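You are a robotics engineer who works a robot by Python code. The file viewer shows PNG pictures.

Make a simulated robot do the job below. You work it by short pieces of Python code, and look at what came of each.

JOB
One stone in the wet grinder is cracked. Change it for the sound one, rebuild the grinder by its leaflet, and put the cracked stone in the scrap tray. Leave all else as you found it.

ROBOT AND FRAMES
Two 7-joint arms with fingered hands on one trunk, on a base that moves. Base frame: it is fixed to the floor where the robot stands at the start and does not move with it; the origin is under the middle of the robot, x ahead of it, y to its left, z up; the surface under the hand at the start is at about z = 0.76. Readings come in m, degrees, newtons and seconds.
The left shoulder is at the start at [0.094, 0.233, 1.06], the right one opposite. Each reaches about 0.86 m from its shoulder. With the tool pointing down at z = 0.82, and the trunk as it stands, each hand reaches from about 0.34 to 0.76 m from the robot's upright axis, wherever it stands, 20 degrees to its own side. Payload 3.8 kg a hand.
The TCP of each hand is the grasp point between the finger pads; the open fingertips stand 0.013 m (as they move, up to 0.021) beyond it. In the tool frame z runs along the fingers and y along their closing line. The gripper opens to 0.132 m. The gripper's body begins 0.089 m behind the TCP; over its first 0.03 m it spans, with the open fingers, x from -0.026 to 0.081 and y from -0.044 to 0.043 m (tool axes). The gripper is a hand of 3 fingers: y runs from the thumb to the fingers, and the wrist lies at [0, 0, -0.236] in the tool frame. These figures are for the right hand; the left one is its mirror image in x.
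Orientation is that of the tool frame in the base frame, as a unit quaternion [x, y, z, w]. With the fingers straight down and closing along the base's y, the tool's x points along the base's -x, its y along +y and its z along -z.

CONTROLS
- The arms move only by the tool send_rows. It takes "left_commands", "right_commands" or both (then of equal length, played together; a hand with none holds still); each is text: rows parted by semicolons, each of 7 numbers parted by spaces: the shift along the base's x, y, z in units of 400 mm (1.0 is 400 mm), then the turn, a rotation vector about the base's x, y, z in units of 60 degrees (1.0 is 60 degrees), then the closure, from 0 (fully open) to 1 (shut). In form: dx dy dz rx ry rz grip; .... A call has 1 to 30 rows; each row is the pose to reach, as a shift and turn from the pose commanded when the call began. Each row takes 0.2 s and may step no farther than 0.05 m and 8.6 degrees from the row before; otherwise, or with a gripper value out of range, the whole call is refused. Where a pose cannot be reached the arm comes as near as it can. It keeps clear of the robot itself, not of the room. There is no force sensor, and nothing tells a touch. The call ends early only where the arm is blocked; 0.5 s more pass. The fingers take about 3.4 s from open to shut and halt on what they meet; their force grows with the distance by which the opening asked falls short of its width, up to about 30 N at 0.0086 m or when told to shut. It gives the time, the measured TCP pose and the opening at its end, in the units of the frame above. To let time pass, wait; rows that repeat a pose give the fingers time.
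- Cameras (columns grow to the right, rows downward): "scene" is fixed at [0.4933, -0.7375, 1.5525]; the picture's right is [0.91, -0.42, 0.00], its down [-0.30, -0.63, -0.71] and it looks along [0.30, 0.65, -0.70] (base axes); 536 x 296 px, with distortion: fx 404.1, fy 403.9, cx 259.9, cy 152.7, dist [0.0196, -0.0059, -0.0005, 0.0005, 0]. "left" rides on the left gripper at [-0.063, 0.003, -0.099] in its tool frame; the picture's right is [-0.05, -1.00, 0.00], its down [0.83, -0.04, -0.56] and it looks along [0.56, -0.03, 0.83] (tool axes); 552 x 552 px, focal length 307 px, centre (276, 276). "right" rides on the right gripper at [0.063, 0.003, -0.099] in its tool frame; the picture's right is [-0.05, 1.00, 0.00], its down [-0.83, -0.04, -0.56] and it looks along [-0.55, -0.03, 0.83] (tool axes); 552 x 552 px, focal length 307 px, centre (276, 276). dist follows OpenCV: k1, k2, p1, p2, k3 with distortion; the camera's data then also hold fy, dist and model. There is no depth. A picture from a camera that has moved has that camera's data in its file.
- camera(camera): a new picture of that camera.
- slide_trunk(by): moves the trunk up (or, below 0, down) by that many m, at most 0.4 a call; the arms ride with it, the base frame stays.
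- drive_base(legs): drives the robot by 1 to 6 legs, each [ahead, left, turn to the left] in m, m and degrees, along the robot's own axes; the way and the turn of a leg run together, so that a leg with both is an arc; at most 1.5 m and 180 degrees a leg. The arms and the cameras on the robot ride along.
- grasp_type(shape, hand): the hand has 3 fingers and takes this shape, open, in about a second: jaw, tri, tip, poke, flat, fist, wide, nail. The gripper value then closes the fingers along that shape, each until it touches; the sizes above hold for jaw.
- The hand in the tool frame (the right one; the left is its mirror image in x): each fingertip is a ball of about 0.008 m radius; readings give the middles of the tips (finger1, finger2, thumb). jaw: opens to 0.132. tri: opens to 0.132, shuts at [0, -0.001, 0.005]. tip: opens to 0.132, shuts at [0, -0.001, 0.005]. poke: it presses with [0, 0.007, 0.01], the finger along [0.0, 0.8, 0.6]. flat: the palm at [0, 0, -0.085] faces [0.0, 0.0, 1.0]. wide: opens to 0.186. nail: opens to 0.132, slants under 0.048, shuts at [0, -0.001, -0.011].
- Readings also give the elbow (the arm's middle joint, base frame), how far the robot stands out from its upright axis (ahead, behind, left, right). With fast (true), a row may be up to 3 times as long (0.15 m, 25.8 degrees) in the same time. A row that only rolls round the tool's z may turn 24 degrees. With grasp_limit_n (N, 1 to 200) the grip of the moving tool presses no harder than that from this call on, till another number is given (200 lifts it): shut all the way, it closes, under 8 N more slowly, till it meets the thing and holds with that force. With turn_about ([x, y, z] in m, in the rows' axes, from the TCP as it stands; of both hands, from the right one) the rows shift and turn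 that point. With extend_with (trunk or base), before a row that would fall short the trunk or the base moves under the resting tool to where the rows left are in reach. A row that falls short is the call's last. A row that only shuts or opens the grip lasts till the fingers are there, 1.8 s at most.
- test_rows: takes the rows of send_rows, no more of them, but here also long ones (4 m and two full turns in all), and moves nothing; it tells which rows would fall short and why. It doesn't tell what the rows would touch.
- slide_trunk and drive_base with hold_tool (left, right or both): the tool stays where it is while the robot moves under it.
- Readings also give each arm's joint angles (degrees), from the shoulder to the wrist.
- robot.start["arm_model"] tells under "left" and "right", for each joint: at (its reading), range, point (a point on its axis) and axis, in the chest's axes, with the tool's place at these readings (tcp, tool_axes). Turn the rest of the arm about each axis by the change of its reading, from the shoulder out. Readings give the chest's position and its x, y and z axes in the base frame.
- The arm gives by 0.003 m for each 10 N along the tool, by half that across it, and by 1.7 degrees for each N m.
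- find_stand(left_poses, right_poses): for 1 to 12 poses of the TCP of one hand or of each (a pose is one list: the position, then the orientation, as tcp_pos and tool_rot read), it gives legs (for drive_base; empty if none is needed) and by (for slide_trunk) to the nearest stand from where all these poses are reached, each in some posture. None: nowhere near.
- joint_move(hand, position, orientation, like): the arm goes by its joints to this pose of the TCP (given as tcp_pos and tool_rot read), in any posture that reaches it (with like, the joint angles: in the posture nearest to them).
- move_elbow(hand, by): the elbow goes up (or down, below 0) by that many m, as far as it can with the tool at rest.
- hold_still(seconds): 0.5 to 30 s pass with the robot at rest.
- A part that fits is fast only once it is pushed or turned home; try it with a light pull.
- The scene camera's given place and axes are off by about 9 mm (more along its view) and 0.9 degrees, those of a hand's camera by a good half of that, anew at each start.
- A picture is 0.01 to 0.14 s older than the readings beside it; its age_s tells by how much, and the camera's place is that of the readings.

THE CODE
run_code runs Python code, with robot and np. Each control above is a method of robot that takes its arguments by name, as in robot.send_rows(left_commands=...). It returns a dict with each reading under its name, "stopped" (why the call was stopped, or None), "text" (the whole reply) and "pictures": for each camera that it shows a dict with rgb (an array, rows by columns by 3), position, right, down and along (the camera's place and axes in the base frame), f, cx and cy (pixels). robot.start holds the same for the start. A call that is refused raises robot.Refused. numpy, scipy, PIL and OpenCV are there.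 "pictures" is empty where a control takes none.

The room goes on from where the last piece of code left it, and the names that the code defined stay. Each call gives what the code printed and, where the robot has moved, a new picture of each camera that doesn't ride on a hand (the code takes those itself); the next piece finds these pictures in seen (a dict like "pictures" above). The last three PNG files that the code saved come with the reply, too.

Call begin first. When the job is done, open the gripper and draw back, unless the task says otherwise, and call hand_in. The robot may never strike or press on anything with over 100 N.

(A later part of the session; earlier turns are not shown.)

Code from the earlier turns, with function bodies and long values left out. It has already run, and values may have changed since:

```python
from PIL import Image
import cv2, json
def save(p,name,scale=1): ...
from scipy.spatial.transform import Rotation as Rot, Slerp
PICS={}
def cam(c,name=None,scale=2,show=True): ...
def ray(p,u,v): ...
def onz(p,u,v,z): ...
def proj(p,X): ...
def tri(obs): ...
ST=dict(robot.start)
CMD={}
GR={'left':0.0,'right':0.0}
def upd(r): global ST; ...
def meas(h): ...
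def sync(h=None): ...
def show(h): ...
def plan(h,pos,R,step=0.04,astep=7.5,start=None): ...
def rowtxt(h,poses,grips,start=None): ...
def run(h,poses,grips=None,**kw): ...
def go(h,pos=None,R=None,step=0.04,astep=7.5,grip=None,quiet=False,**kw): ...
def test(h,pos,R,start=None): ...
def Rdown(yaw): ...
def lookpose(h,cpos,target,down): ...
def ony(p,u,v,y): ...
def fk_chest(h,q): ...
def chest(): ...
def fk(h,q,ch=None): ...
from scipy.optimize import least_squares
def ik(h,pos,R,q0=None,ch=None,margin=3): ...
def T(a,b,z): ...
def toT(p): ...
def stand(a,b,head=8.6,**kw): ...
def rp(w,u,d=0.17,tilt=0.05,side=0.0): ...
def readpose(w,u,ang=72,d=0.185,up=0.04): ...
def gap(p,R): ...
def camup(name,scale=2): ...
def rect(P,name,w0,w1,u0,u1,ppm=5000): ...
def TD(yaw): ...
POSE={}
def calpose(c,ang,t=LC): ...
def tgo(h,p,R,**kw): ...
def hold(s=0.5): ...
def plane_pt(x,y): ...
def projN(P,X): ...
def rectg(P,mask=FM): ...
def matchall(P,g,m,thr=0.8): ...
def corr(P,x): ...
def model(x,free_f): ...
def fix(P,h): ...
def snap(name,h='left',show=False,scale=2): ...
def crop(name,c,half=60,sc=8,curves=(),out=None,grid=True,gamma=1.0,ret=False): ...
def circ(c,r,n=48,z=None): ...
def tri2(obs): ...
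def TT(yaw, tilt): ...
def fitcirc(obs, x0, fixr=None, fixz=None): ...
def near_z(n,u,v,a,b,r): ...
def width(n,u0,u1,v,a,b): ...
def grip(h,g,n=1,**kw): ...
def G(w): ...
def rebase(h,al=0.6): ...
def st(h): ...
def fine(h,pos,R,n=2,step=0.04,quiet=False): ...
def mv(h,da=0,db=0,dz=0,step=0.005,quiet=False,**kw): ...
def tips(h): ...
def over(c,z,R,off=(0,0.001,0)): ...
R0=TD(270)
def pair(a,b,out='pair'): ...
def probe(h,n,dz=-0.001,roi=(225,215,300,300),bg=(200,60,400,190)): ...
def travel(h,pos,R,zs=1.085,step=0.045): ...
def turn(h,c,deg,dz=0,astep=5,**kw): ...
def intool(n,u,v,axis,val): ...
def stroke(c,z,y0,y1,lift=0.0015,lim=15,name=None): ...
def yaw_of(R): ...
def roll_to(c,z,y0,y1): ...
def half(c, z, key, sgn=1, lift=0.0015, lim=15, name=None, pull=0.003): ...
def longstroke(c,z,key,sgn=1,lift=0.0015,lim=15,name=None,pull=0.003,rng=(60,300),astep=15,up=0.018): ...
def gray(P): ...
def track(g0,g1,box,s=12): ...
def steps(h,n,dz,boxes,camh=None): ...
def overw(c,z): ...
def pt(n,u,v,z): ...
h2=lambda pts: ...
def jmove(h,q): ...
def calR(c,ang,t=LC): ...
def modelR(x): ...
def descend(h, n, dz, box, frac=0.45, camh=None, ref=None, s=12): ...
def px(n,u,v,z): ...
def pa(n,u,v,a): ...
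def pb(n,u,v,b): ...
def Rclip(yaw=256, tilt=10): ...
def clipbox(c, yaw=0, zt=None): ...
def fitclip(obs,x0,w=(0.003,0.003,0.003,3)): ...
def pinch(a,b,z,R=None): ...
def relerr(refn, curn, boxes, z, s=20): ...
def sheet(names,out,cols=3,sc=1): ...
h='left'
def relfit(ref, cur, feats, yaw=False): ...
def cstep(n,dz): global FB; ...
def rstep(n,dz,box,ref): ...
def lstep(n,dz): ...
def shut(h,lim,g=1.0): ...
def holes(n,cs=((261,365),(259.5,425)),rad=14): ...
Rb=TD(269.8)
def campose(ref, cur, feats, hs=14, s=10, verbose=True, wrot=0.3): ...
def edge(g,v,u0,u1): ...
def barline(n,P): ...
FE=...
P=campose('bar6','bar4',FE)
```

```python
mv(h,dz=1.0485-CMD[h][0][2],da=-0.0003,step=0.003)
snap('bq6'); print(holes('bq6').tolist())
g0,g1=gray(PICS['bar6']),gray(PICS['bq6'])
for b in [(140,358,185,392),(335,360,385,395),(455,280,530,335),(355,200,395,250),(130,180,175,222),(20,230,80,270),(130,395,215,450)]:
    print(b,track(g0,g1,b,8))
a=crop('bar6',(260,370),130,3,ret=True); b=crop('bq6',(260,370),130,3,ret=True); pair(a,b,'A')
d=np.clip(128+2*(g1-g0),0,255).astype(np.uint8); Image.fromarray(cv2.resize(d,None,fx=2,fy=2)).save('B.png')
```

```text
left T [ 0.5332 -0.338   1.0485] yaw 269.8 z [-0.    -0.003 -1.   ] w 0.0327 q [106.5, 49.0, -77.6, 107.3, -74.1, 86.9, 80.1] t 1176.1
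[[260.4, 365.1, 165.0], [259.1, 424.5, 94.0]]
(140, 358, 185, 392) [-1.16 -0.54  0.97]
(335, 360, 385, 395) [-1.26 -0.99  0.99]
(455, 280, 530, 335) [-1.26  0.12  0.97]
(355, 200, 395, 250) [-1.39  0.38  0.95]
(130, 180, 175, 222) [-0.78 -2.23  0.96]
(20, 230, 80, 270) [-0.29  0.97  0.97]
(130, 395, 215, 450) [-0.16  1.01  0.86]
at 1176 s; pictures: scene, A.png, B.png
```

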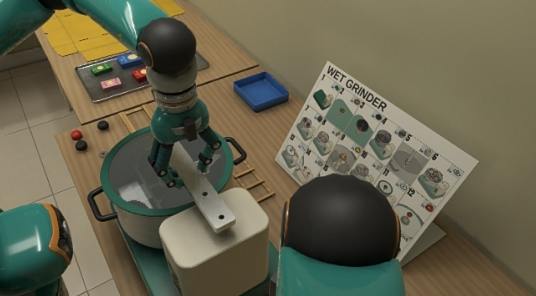

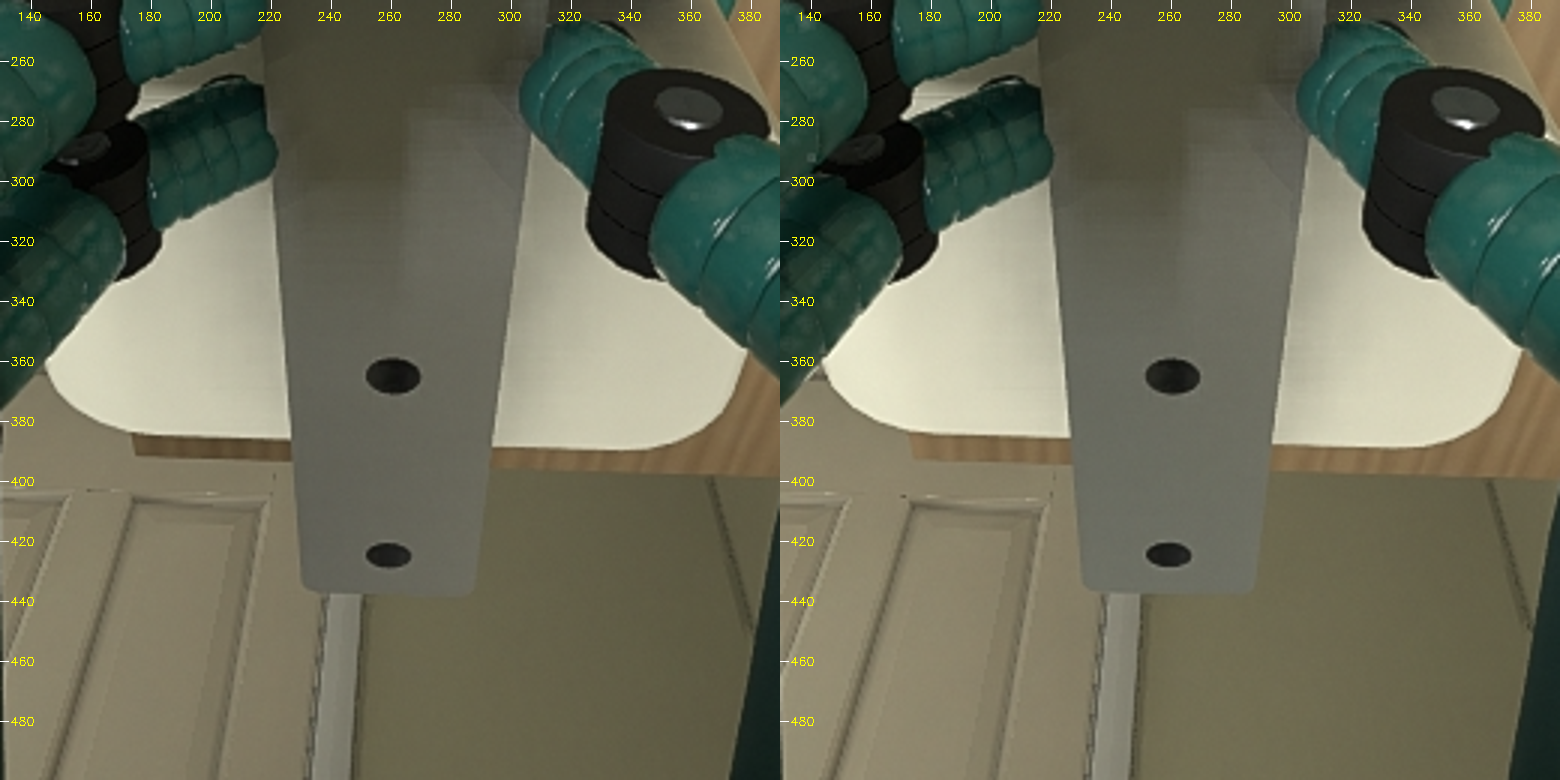

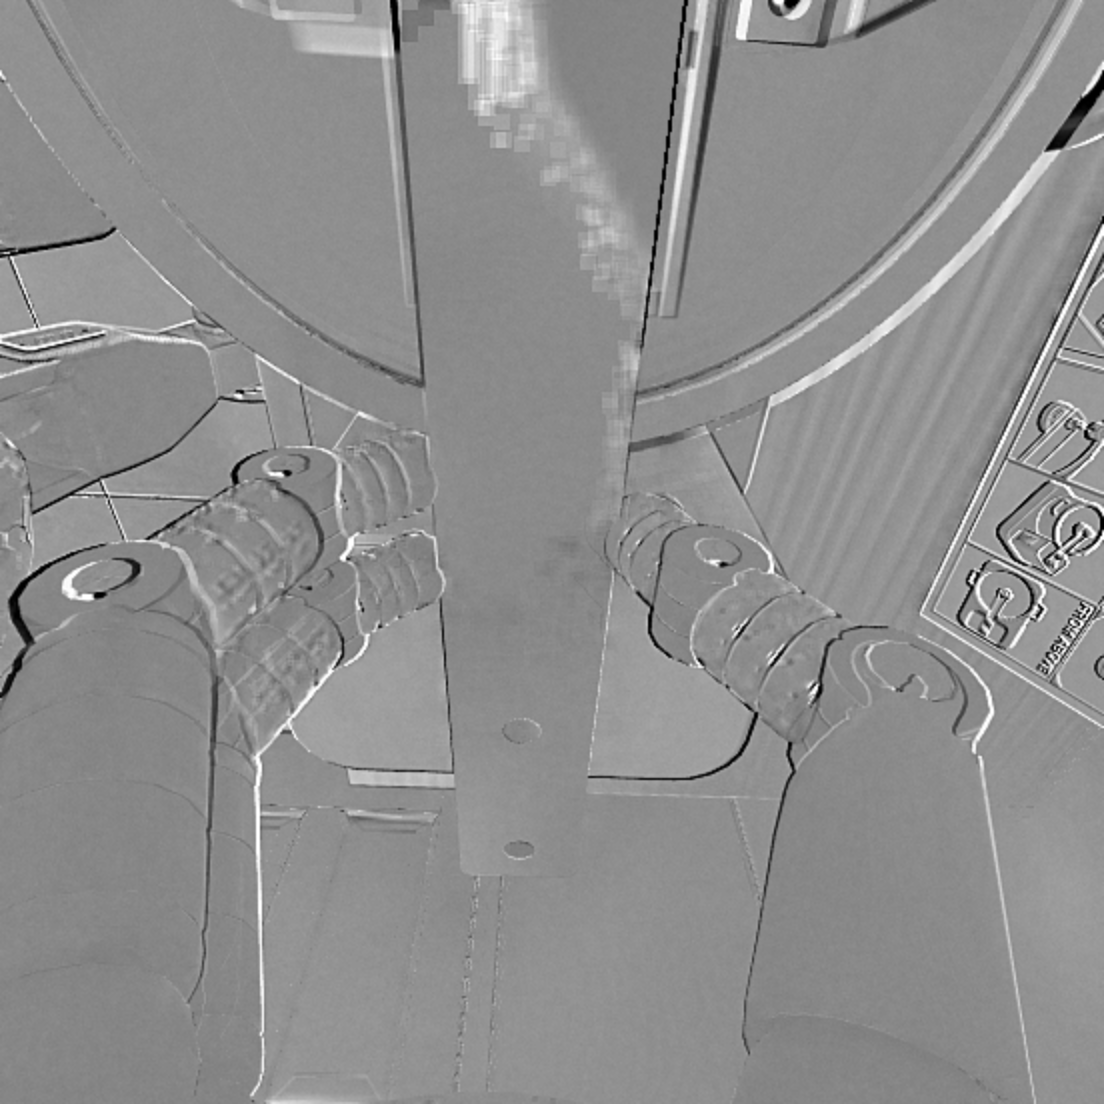

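```python
mv(h,da=-0.0007,db=-0.0003,quiet=True)
def bstep(n,dz):
    g=gray(snap('pr'))
    for i in range(n):
        mv(h,dz=dz,quiet=True); g1=gray(snap('pr'))
        t=track(gray(PICS['bq6']),g1,(228,428,292,443),6); e=[edge(g1,20,190,205),edge(g1,20,332,347)]
        print('cmd %.4f meas %.4f w %.4f'%(CMD[h][0][2],ST[h+'_tcp_pos'][2],ST[h+'_gripper_width']),'end',t,'top edges',np.round(e,1),'bg',track(g,g1,(345,375,385,410),8)); g=g1
        if not np.isfinite(t[0]) or abs(t[1])>1.6: print('tilts'); return False
    return True
ok=bstep(6,-0.0015)
snap('bq7')
a=crop('bar5',(260,395),50,8,ret=True,gamma=0.7); b=crop('bq7',(260,395),50,8,ret=True,gamma=0.7); pair(a,b,'A')
```

```text
cmd 1.0470 meas 1.0456 w 0.0327 end [ 0.34 -0.05  0.93] top edges [196.4 338.9] bg [0.31 2.08 0.99]
cmd 1.0455 meas 1.0444 w 0.0327 end [ 0.19 -0.02  0.95] top edges [196.4 338.9] bg [0.2  1.08 1.  ]
cmd 1.0440 meas 1.0428 w 0.0327 end [ 0.06 -0.02  0.98] top edges [196.5 339. ] bg [0.43 2.2  0.99]
cmd 1.0425 meas 1.0417 w 0.0327 end [ 0.18 -0.04  0.96] top edges [196.4 338.9] bg [1.31 2.19 0.99]
cmd 1.0410 meas 1.0410 w 0.0327 end [ 0.13 -0.02  0.97] top edges [196.4 338.9] bg [0.49 1.33 0.99]
cmd 1.0395 meas 1.0397 w 0.0327 end [0.07 0.02 0.98] top edges [196.5 338.9] bg [0.34 1.23 0.99]
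at 1180 s; pictures: scene, A.png
```

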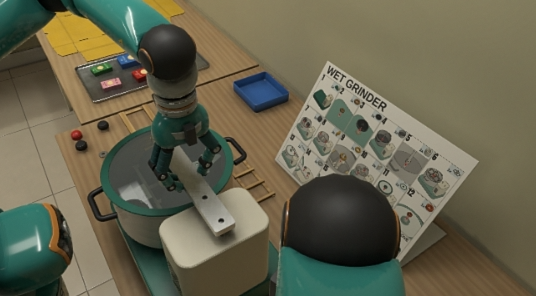

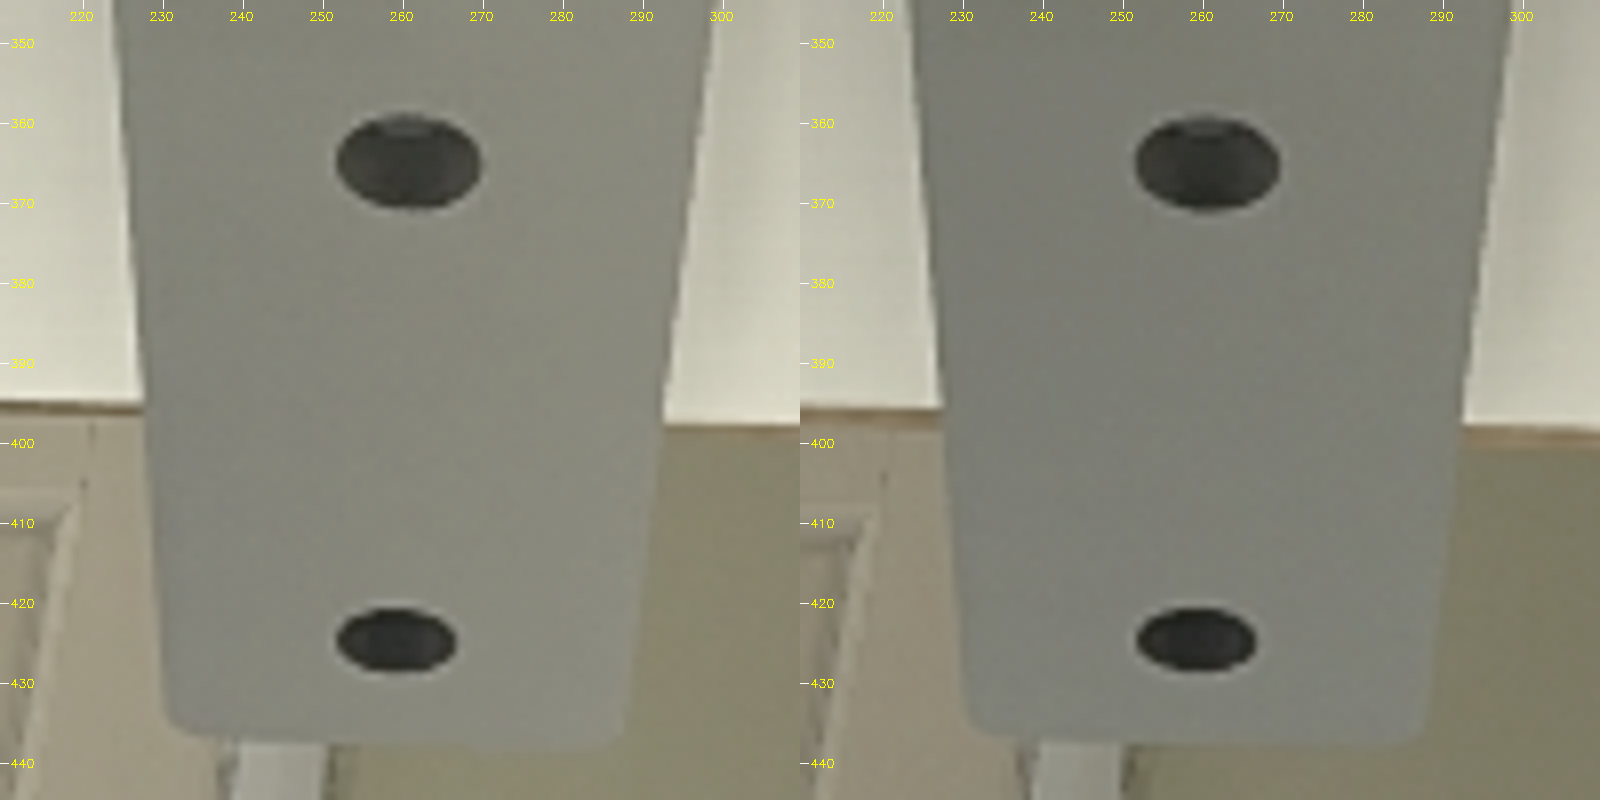

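```python
ok=bstep(4,-0.002)
snap('bq8')
a=crop('bar4',(260,395),50,8,ret=True,gamma=0.7); b=crop('bq8',(260,395),50,8,ret=True,gamma=0.7); pair(a,b,'A')
if ok:
    mv(h,dz=1.020-CMD[h][0][2],step=0.002)
    descend(h,6,-0.0015,(345,395,400,440),frac=0.4,s=8)
    snap('bq9')
    a=crop('bar2',(260,395),70,6,ret=True,gamma=0.7); b=crop('bq9',(260,395),70,6,ret=True,gamma=0.7); pair(a,b,'B')
```

```text
cmd 1.0375 meas 1.0374 w 0.0327 end [0.12 0.01 0.94] top edges [196.5 339.5] bg [0.09 2.91 0.99]
cmd 1.0355 meas 1.0367 w 0.0327 end [0.05 0.02 0.93] top edges [196.8 339.5] bg [1.12 2.19 0.99]
cmd 1.0335 meas 1.0343 w 0.0327 end [0.31 0.44 0.78] top edges [197.1 339.5] bg [1.13 2.24 0.99]
cmd 1.0315 meas 1.0317 w 0.0327 end [-0.07  3.64  0.68] top edges [197.2 339.5] bg [1.19 2.26 0.99]
tilts
at 1182 s; pictures: scene, A.png
```

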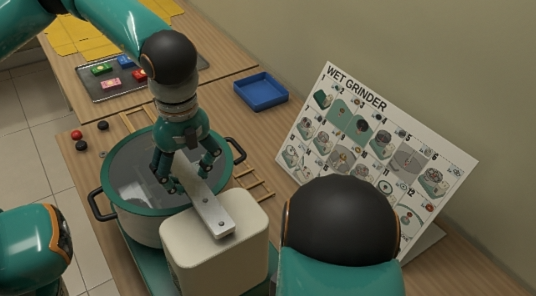

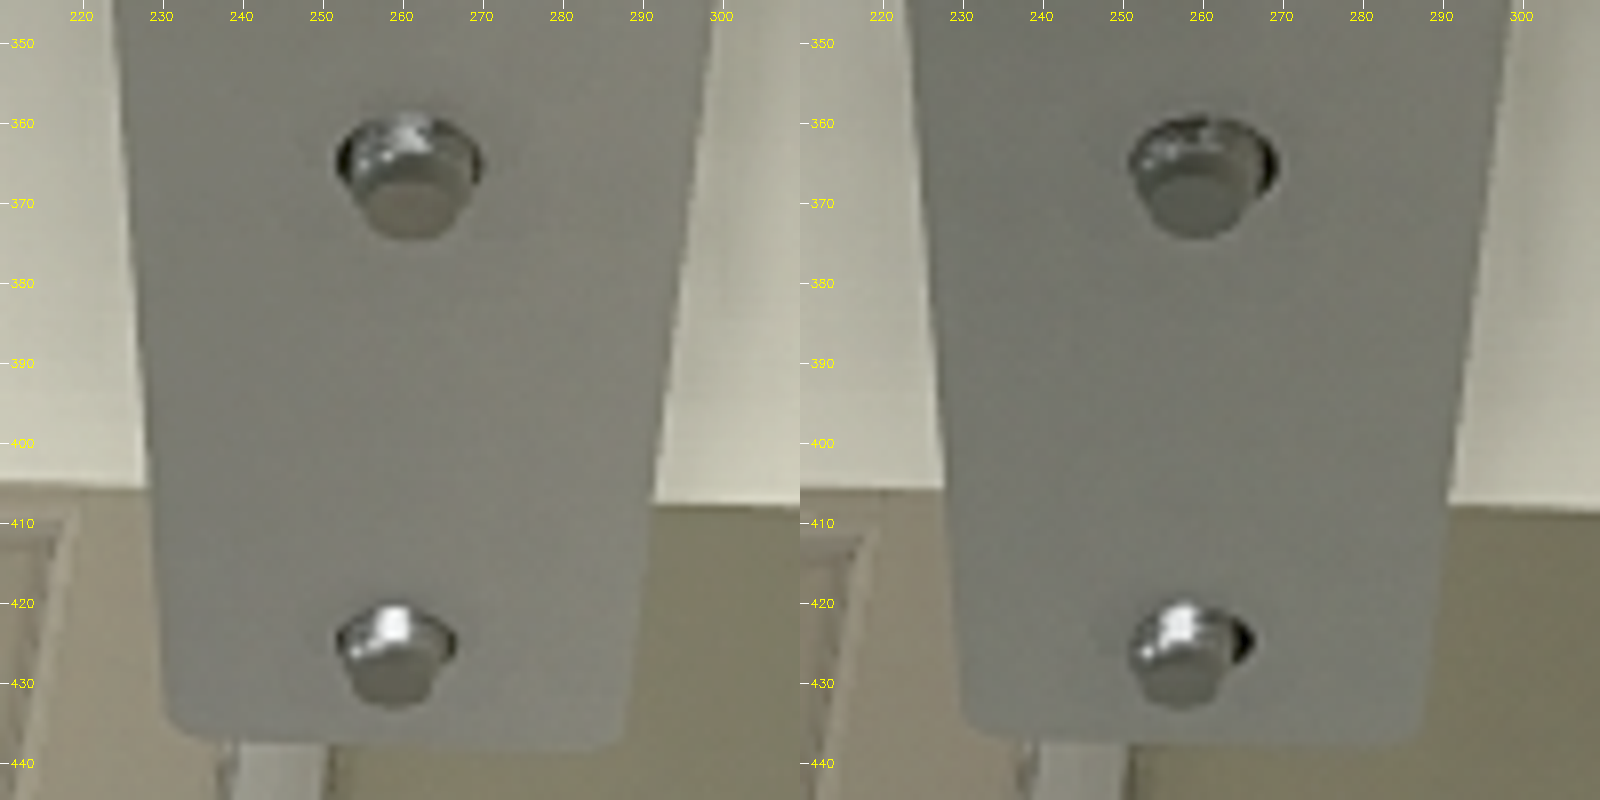

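```python
mv(h,da=-0.0006,quiet=True)
mv(h,dz=1.020-CMD[h][0][2],step=0.002)
descend(h,6,-0.0015,(330,400,385,440),frac=0.4,s=8)
snap('bq9')
a=crop('bar2',(260,395),70,6,ret=True,gamma=0.7); b=crop('bq9',(260,395),70,6,ret=True,gamma=0.7); pair(a,b,'B')
```

```text
left T [ 0.5318 -0.3385  1.0207] yaw 269.8 z [ 0.003 -0.003 -1.   ] w 0.0319 q [103.9, 48.3, -79.2, 109.0, -77.2, 84.5, 81.3] t 1183.6
cmd 1.0185 meas 1.0186 w 0.0319 [-0.73  1.79  0.99]
cmd 1.0170 meas 1.0166 w 0.0319 [0.33 3.09 1.  ]
cmd 1.0155 meas 1.0159 w 0.0319 [0.28 1.2  1.  ]
cmd 1.0140 meas 1.0154 w 0.0319 [0.53 0.17 0.99]
cmd 1.0125 meas 1.0148 w 0.0319 [-0.66  0.8   0.99]
cmd 1.0110 meas 1.0145 w 0.0322 [0.17 0.15 1.  ]
at 1186 s; pictures: scene, B.png
```

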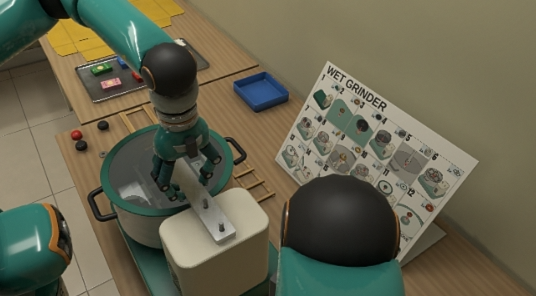

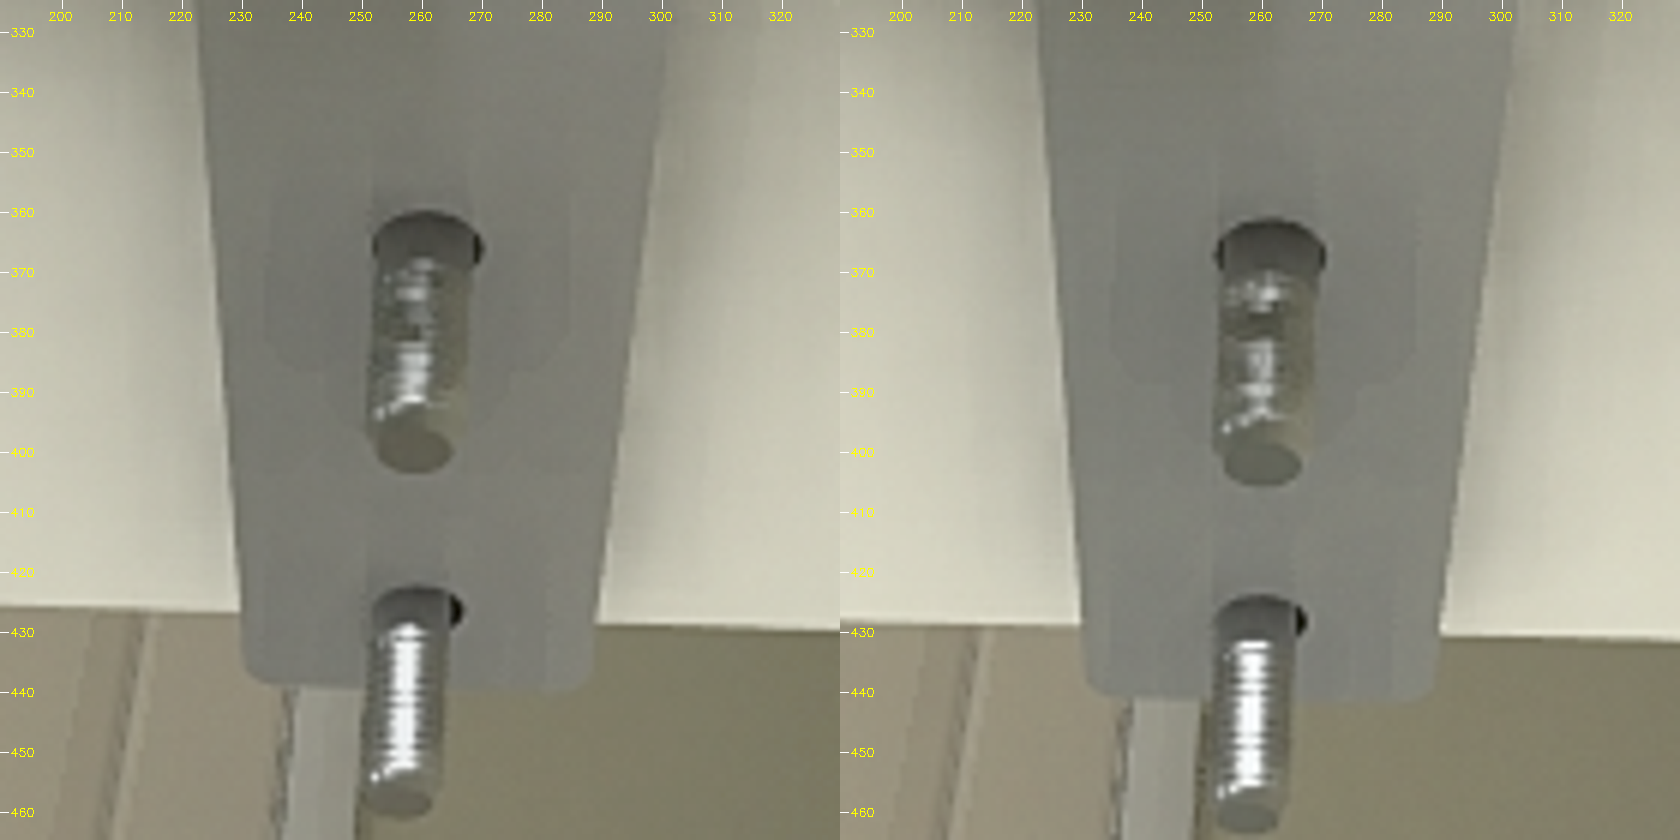

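```python
mv(h,dz=0.004,quiet=True)
print(grip(h,G(0.06),2)[0])
mv(h,dz=0.07,step=0.02,quiet=True)
fine(h,POSE['bar0'][1],R0); snap('bq10')
sheet(['bar0','bq10'],'A',cols=2,sc=1.5)
for n in ['n0','n1','n2','n3','n4','n5','n6','n7','n8','n9','v1','v2','v3','v4','v5','g_nail']:
    hh,pp,RR=POSE[n]; M=RR.as_matrix(); x=toT(M[:,0]); print(n,hh,np.round(toT(pp),4),'yaw %.1f'%(np.degrees(np.arctan2(x[1],x[0]))%360),np.round(toT(M[:,2]),3))
sheet(['n0','n1','n2','n3','n4','n5'],'B')
sheet(['n6','n7','n8','n9','v2','v4'],'C')
```

```text
0.0602
left T [ 0.5333 -0.2484  1.1022] yaw 269.9 z [ 0.004  0.001 -1.   ] w 0.0603 q [107.4, 64.1, -73.8, 110.8, -68.9, 93.3, 70.5] t 1191.6
n0 left [ 0.5338 -0.4506  1.04  ] yaw 269.9 [-0.001  0.002 -1.   ]
n1 left [ 0.5334 -0.3963  1.0159] yaw 270.0 [ 0.002  0.001 -1.   ]
n2 left [ 0.532  -0.451   1.0158] yaw 269.9 [-0.001  0.002 -1.   ]
n3 left [ 0.5332 -0.3959  1.0128] yaw 269.8 [ 0.007 -0.005 -1.   ]
n4 left [ 0.5326 -0.3951  1.0217] yaw 269.8 [ 0.007 -0.005 -1.   ]
n5 left [ 0.5324 -0.451   1.0209] yaw 269.9 [-0.001  0.002 -1.   ]
n6 left [0.4512 0.0703 0.7625] yaw 269.8 [-0.002 -0.004 -1.   ]
n7 left [0.4512 0.0694 0.7586] yaw 270.0 [ 0.001 -0.004 -1.   ]
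n8 left [0.4521 0.0701 0.758 ] yaw 269.8 [-0.002 -0.004 -1.   ]
n9 left [0.4512 0.069  0.7879] yaw 270.3 [ 0.001 -0.004 -1.   ]
v1 left [ 0.5326 -0.1912  1.0351] yaw 269.9 [-0.006 -0.573 -0.819]
v2 left [ 0.4974 -0.385   1.0719] yaw 299.9 [ 0.246 -0.435 -0.866]
v3 left [ 0.4982 -0.3855  1.073 ] yaw 300.1 [ 0.246 -0.434 -0.866]
v4 left [ 0.536  -0.2007  1.05  ] yaw 270.0 [-0.004 -0.572 -0.82 ]
v5 left [ 0.5045 -0.3998  1.0596] yaw 299.6 [ 0.25  -0.432 -0.867]
g_nail left [ 0.5587 -0.1007  1.1304] yaw 270.0 [-0.001  0.002 -1.   ]
at 1192 s; pictures: scene, A.png, B.png, C.png
```

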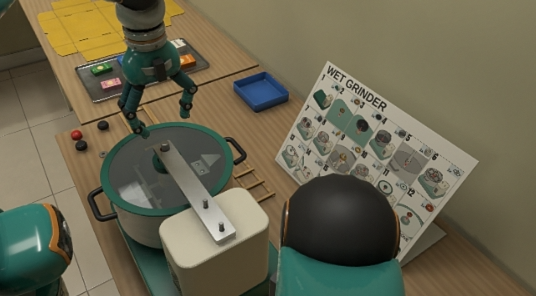

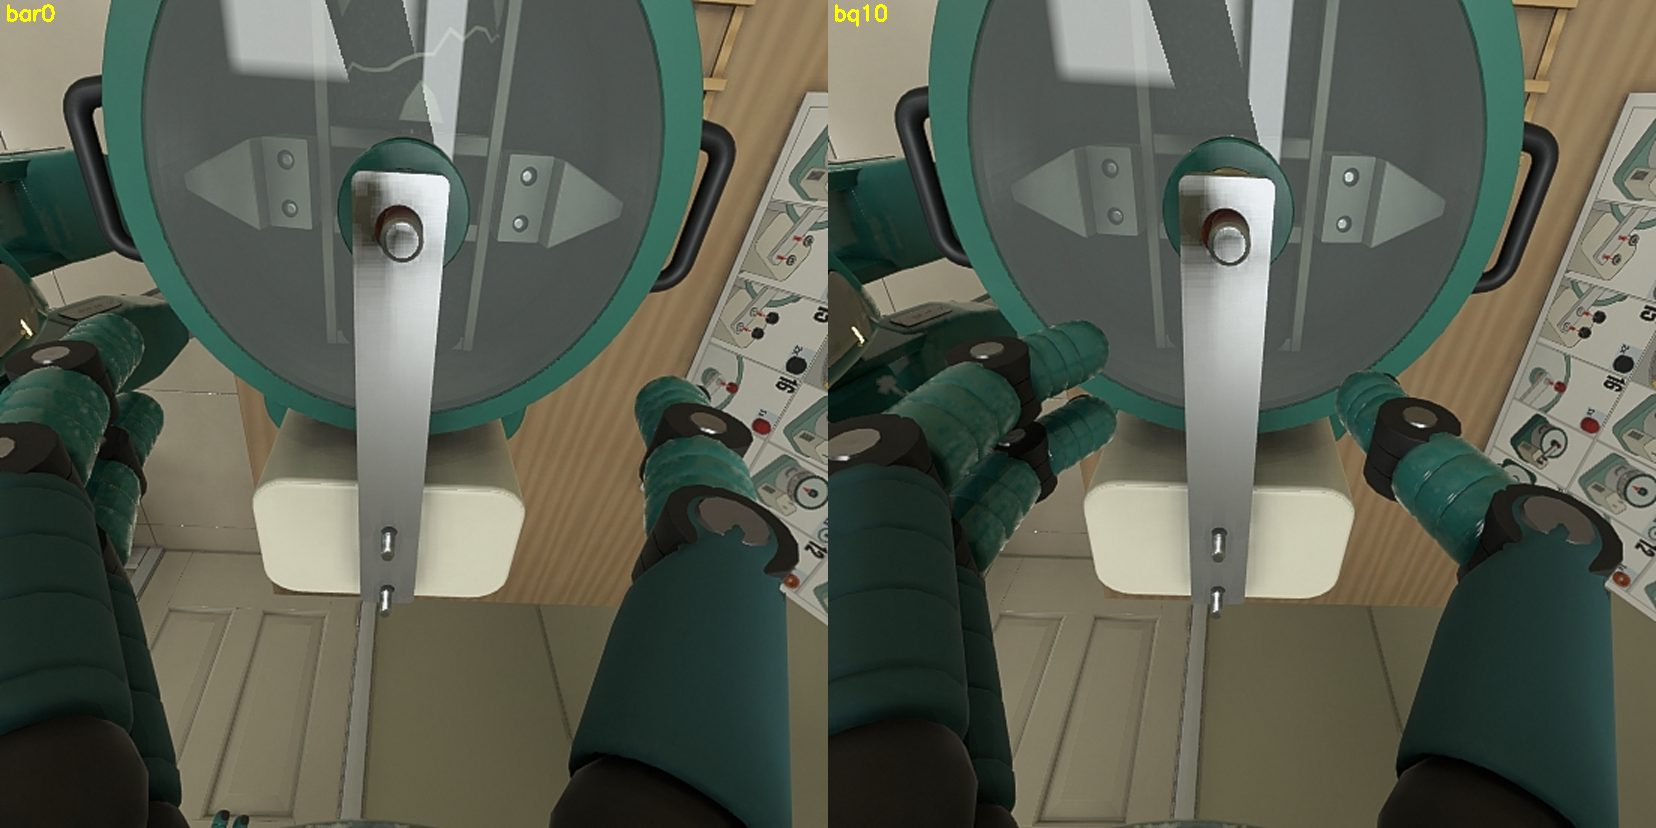

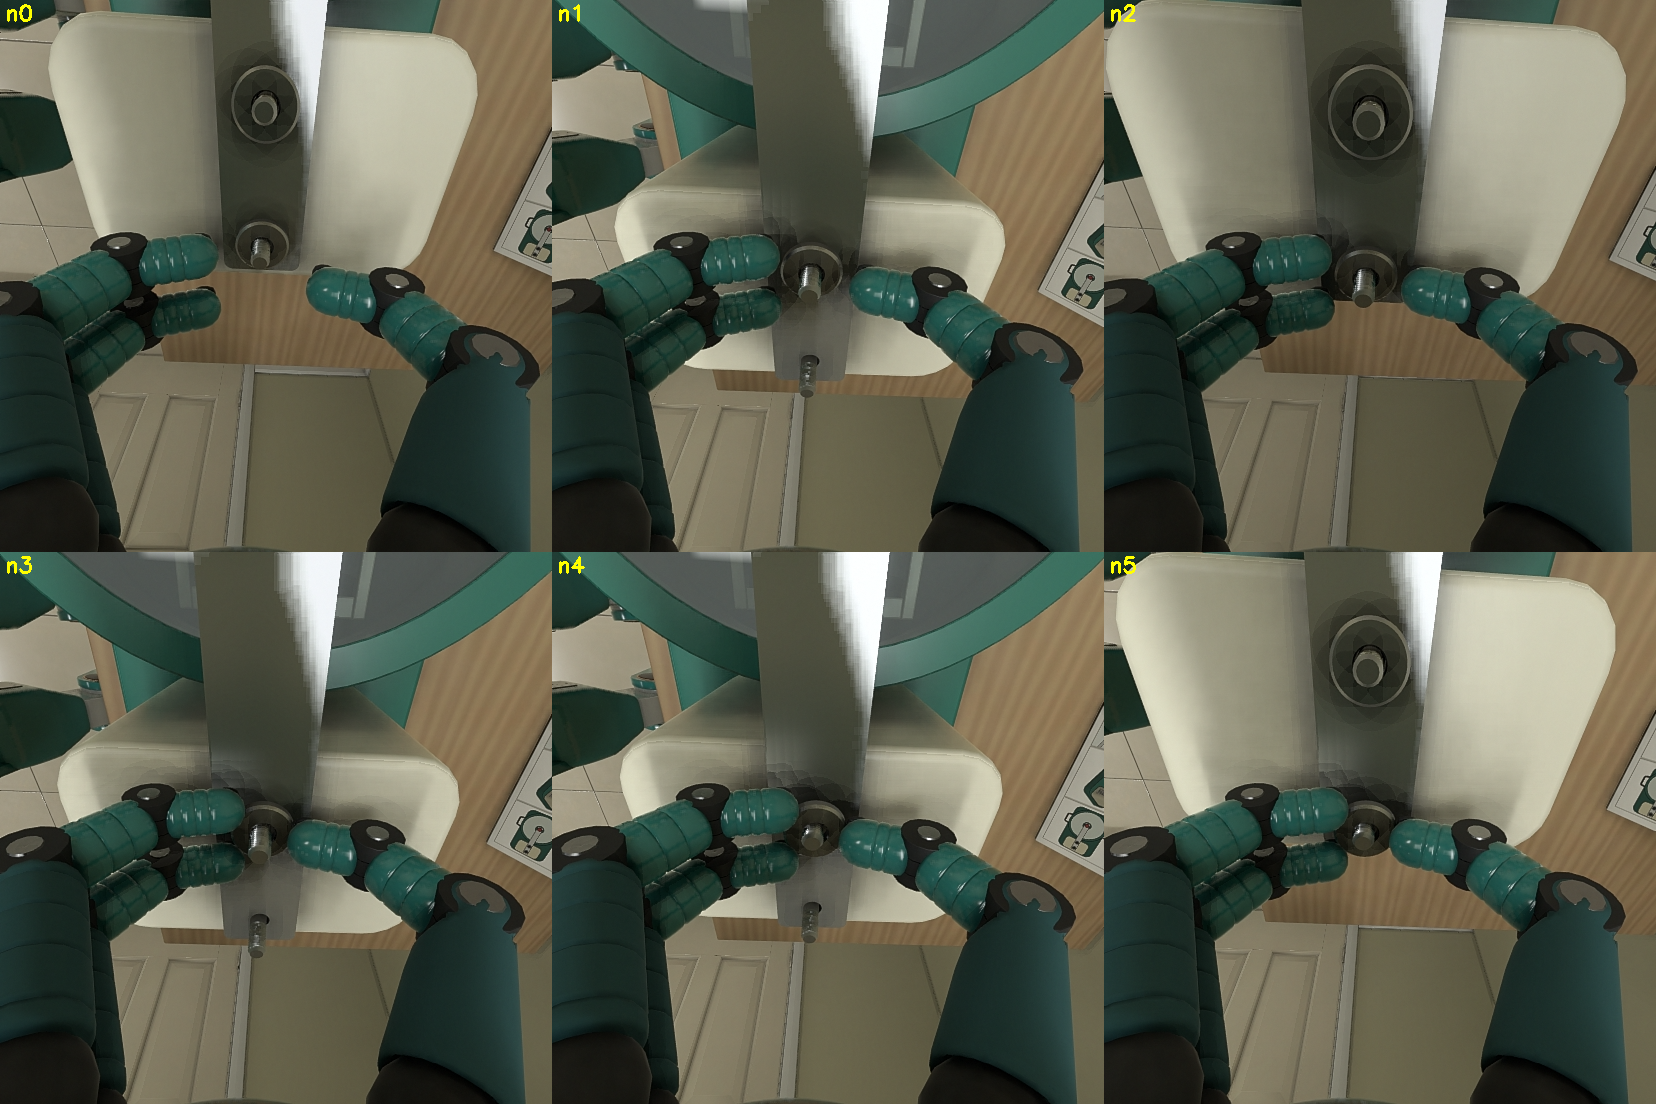

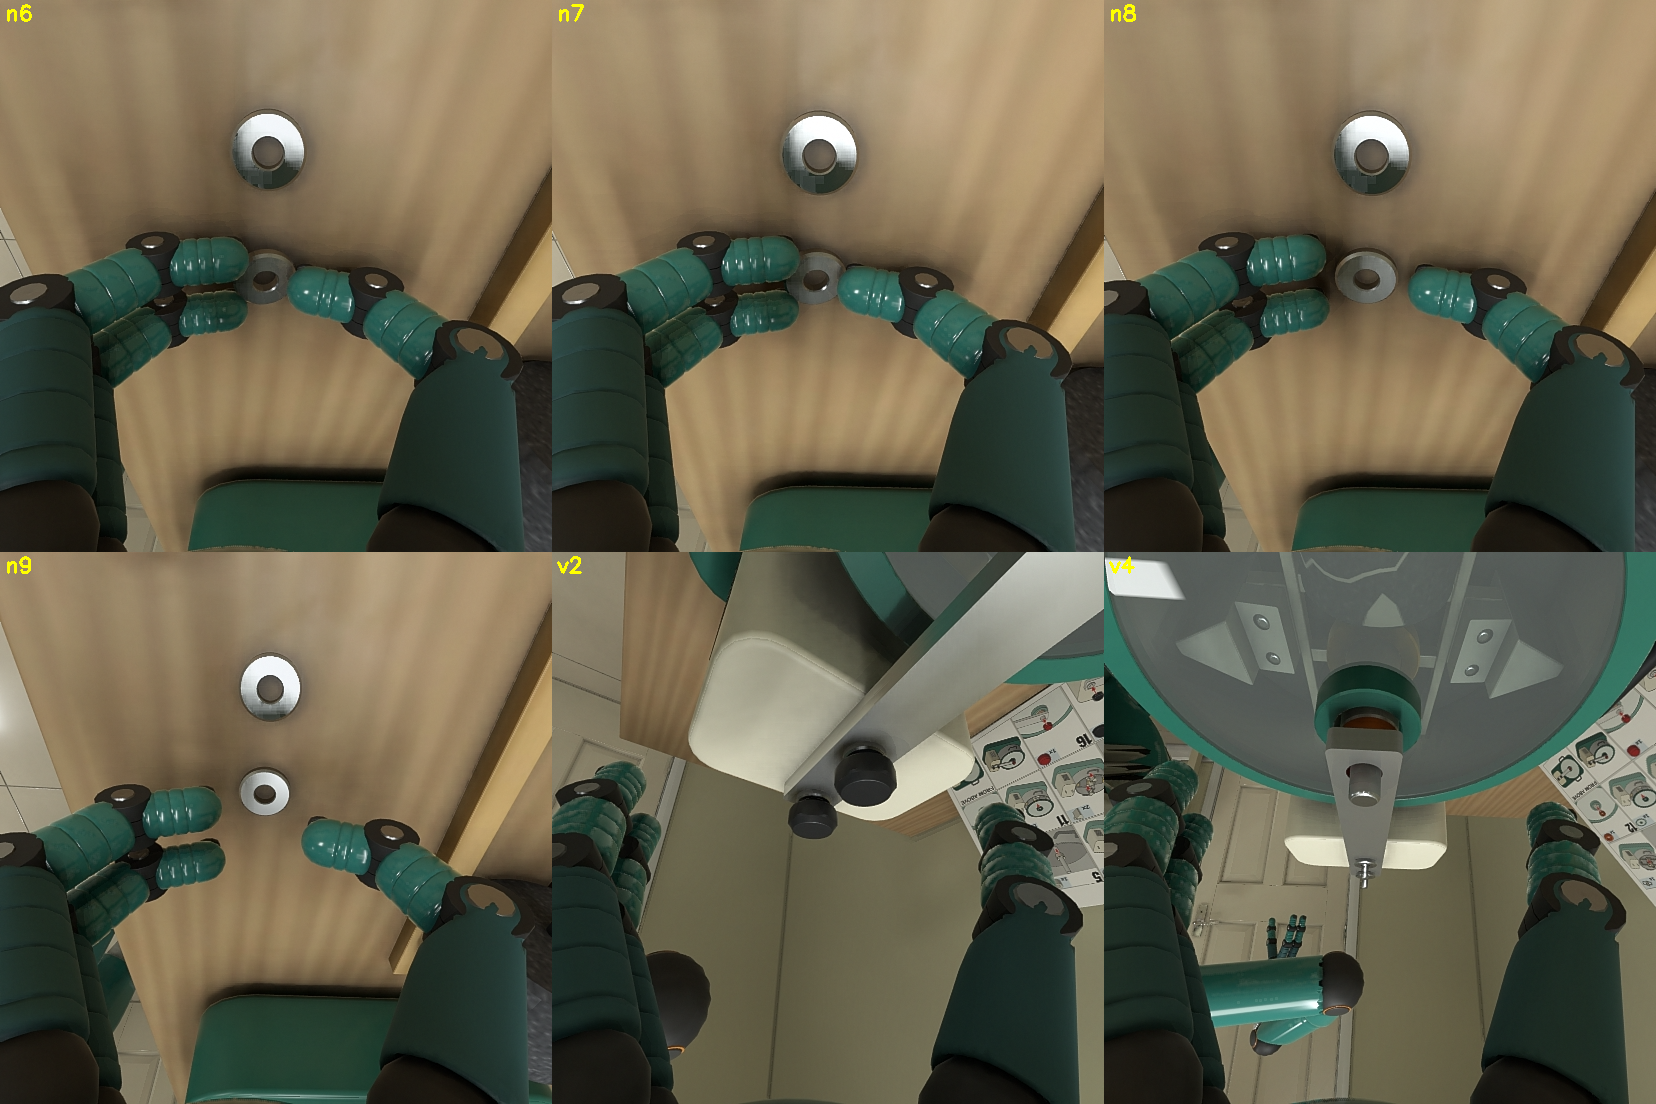

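```python
go(h,T(0.451,0.0,1.09),R0,quiet=True)
upd(robot.grasp_type(shape='nail',hand='left')); GR[h]=0.0
print(grip(h,G(0.028),2,grasp_limit_n=5))
go(h,T(0.4515,0.0701,1.05),R0,quiet=True)
go(h,T(0.4515,0.0701,0.79),R0,quiet=True)
fine(h,T(0.4515,0.0701,0.775),R0,step=0.008)
fine(h,T(0.4515,0.0701,0.7615),R0,step=0.005)
snap('wq0')
a=crop('n8',(262,276),60,7,ret=True,gamma=0.7); b=crop('wq0',(262,276),60,7,ret=True,gamma=0.7); pair(a,b,'A')
a=crop('n3',(262,276),60,7,ret=True,gamma=0.7); b=crop('n6',(262,276),60,7,ret=True,gamma=0.7); pair(a,b,'B')
```

```text
(0.0299, array([[-0.0117,  0.0221, -0.0103],
       [ 0.0118,  0.0223, -0.011 ],
       [ 0.    , -0.0233, -0.0117]]))
left T [0.4503 0.0704 0.7754] yaw 269.8 z [-0.    -0.003 -1.   ] w 0.0295 q [67.0, 94.9, -100.3, 109.6, -94.9, 44.8, 29.9] t 1201.2
left T [0.4524 0.0705 0.7616] yaw 270.3 z [-0.008  0.001 -1.   ] w 0.0295 q [65.8, 92.9, -100.5, 107.9, -95.7, 44.0, 31.2] t 1203.1
at 1203 s; pictures: scene, A.png, B.png
```

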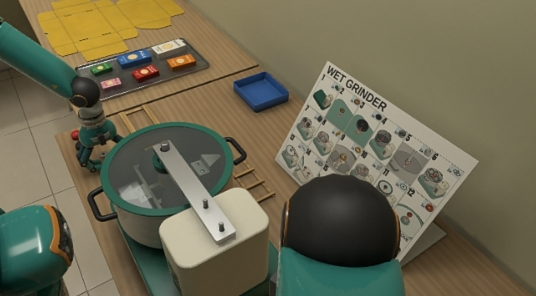

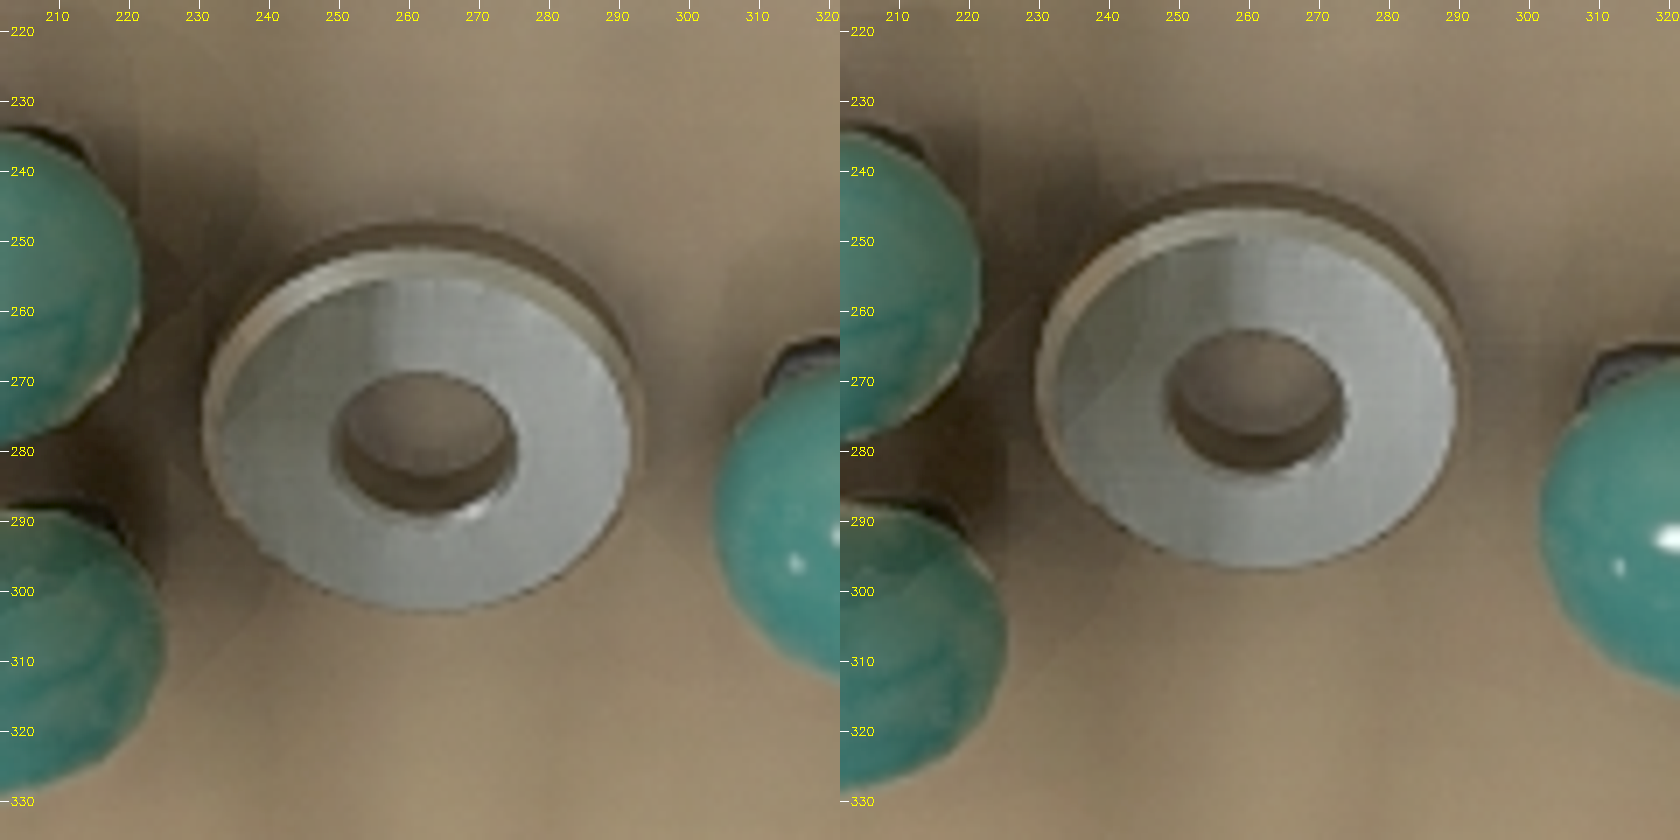

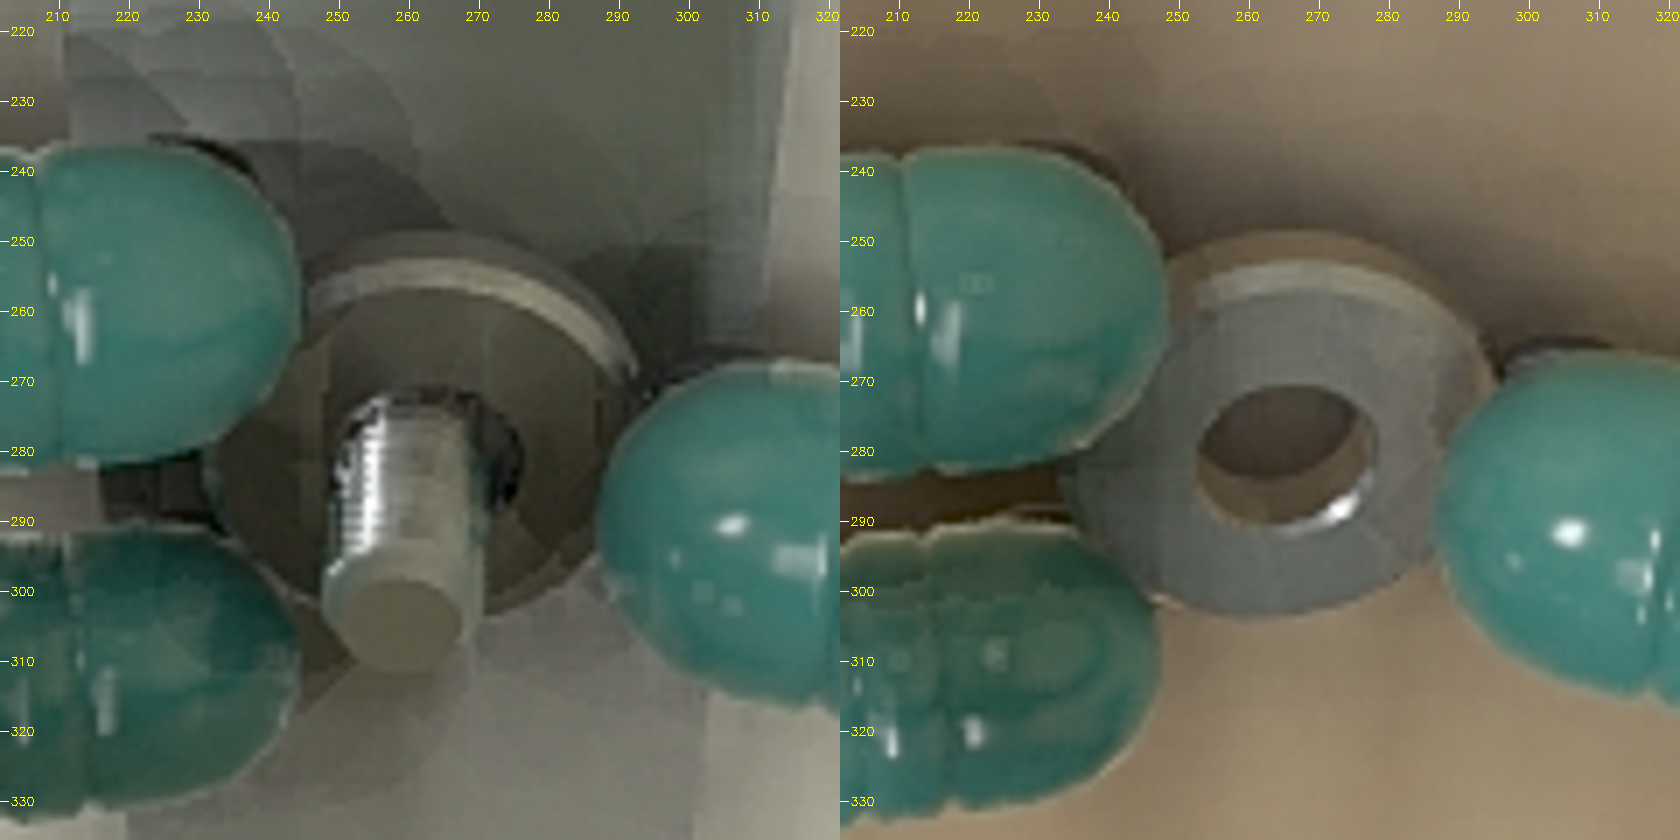

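```python
mv(h,da=-0.0008,db=0.0005,quiet=True)
descend(h,7,-0.001,(232,240,292,300),frac=0.4,s=8,ref=1.4)
snap('wq1'); st(h)
a=crop('n3',(262,276),60,7,ret=True,gamma=0.7); b=crop('wq1',(262,276),60,7,ret=True,gamma=0.7); pair(a,b,'A')
```

```text
cmd 0.7605 meas 0.7587 w 0.0295 [0.26 1.11 0.98]
cmd 0.7595 meas 0.7592 w 0.0295 [-0.14  1.24  0.98]
cmd 0.7585 meas 0.7574 w 0.0295 [1.99 2.96 0.99]
cmd 0.7575 meas 0.7581 w 0.0295 [-0.14  1.14  0.98]
cmd 0.7565 meas 0.7579 w 0.0295 [0.09 0.06 0.99]
cmd 0.7555 meas 0.7576 w 0.0291 [-0.13  0.3   0.97]
left T [0.4505 0.0703 0.7576] yaw 270.3 z [-0.005  0.003 -1.   ] w 0.0291 q [65.2, 92.4, -100.6, 107.4, -96.1, 43.5, 31.3] t 1206.2
at 1206 s; pictures: scene, A.png
```

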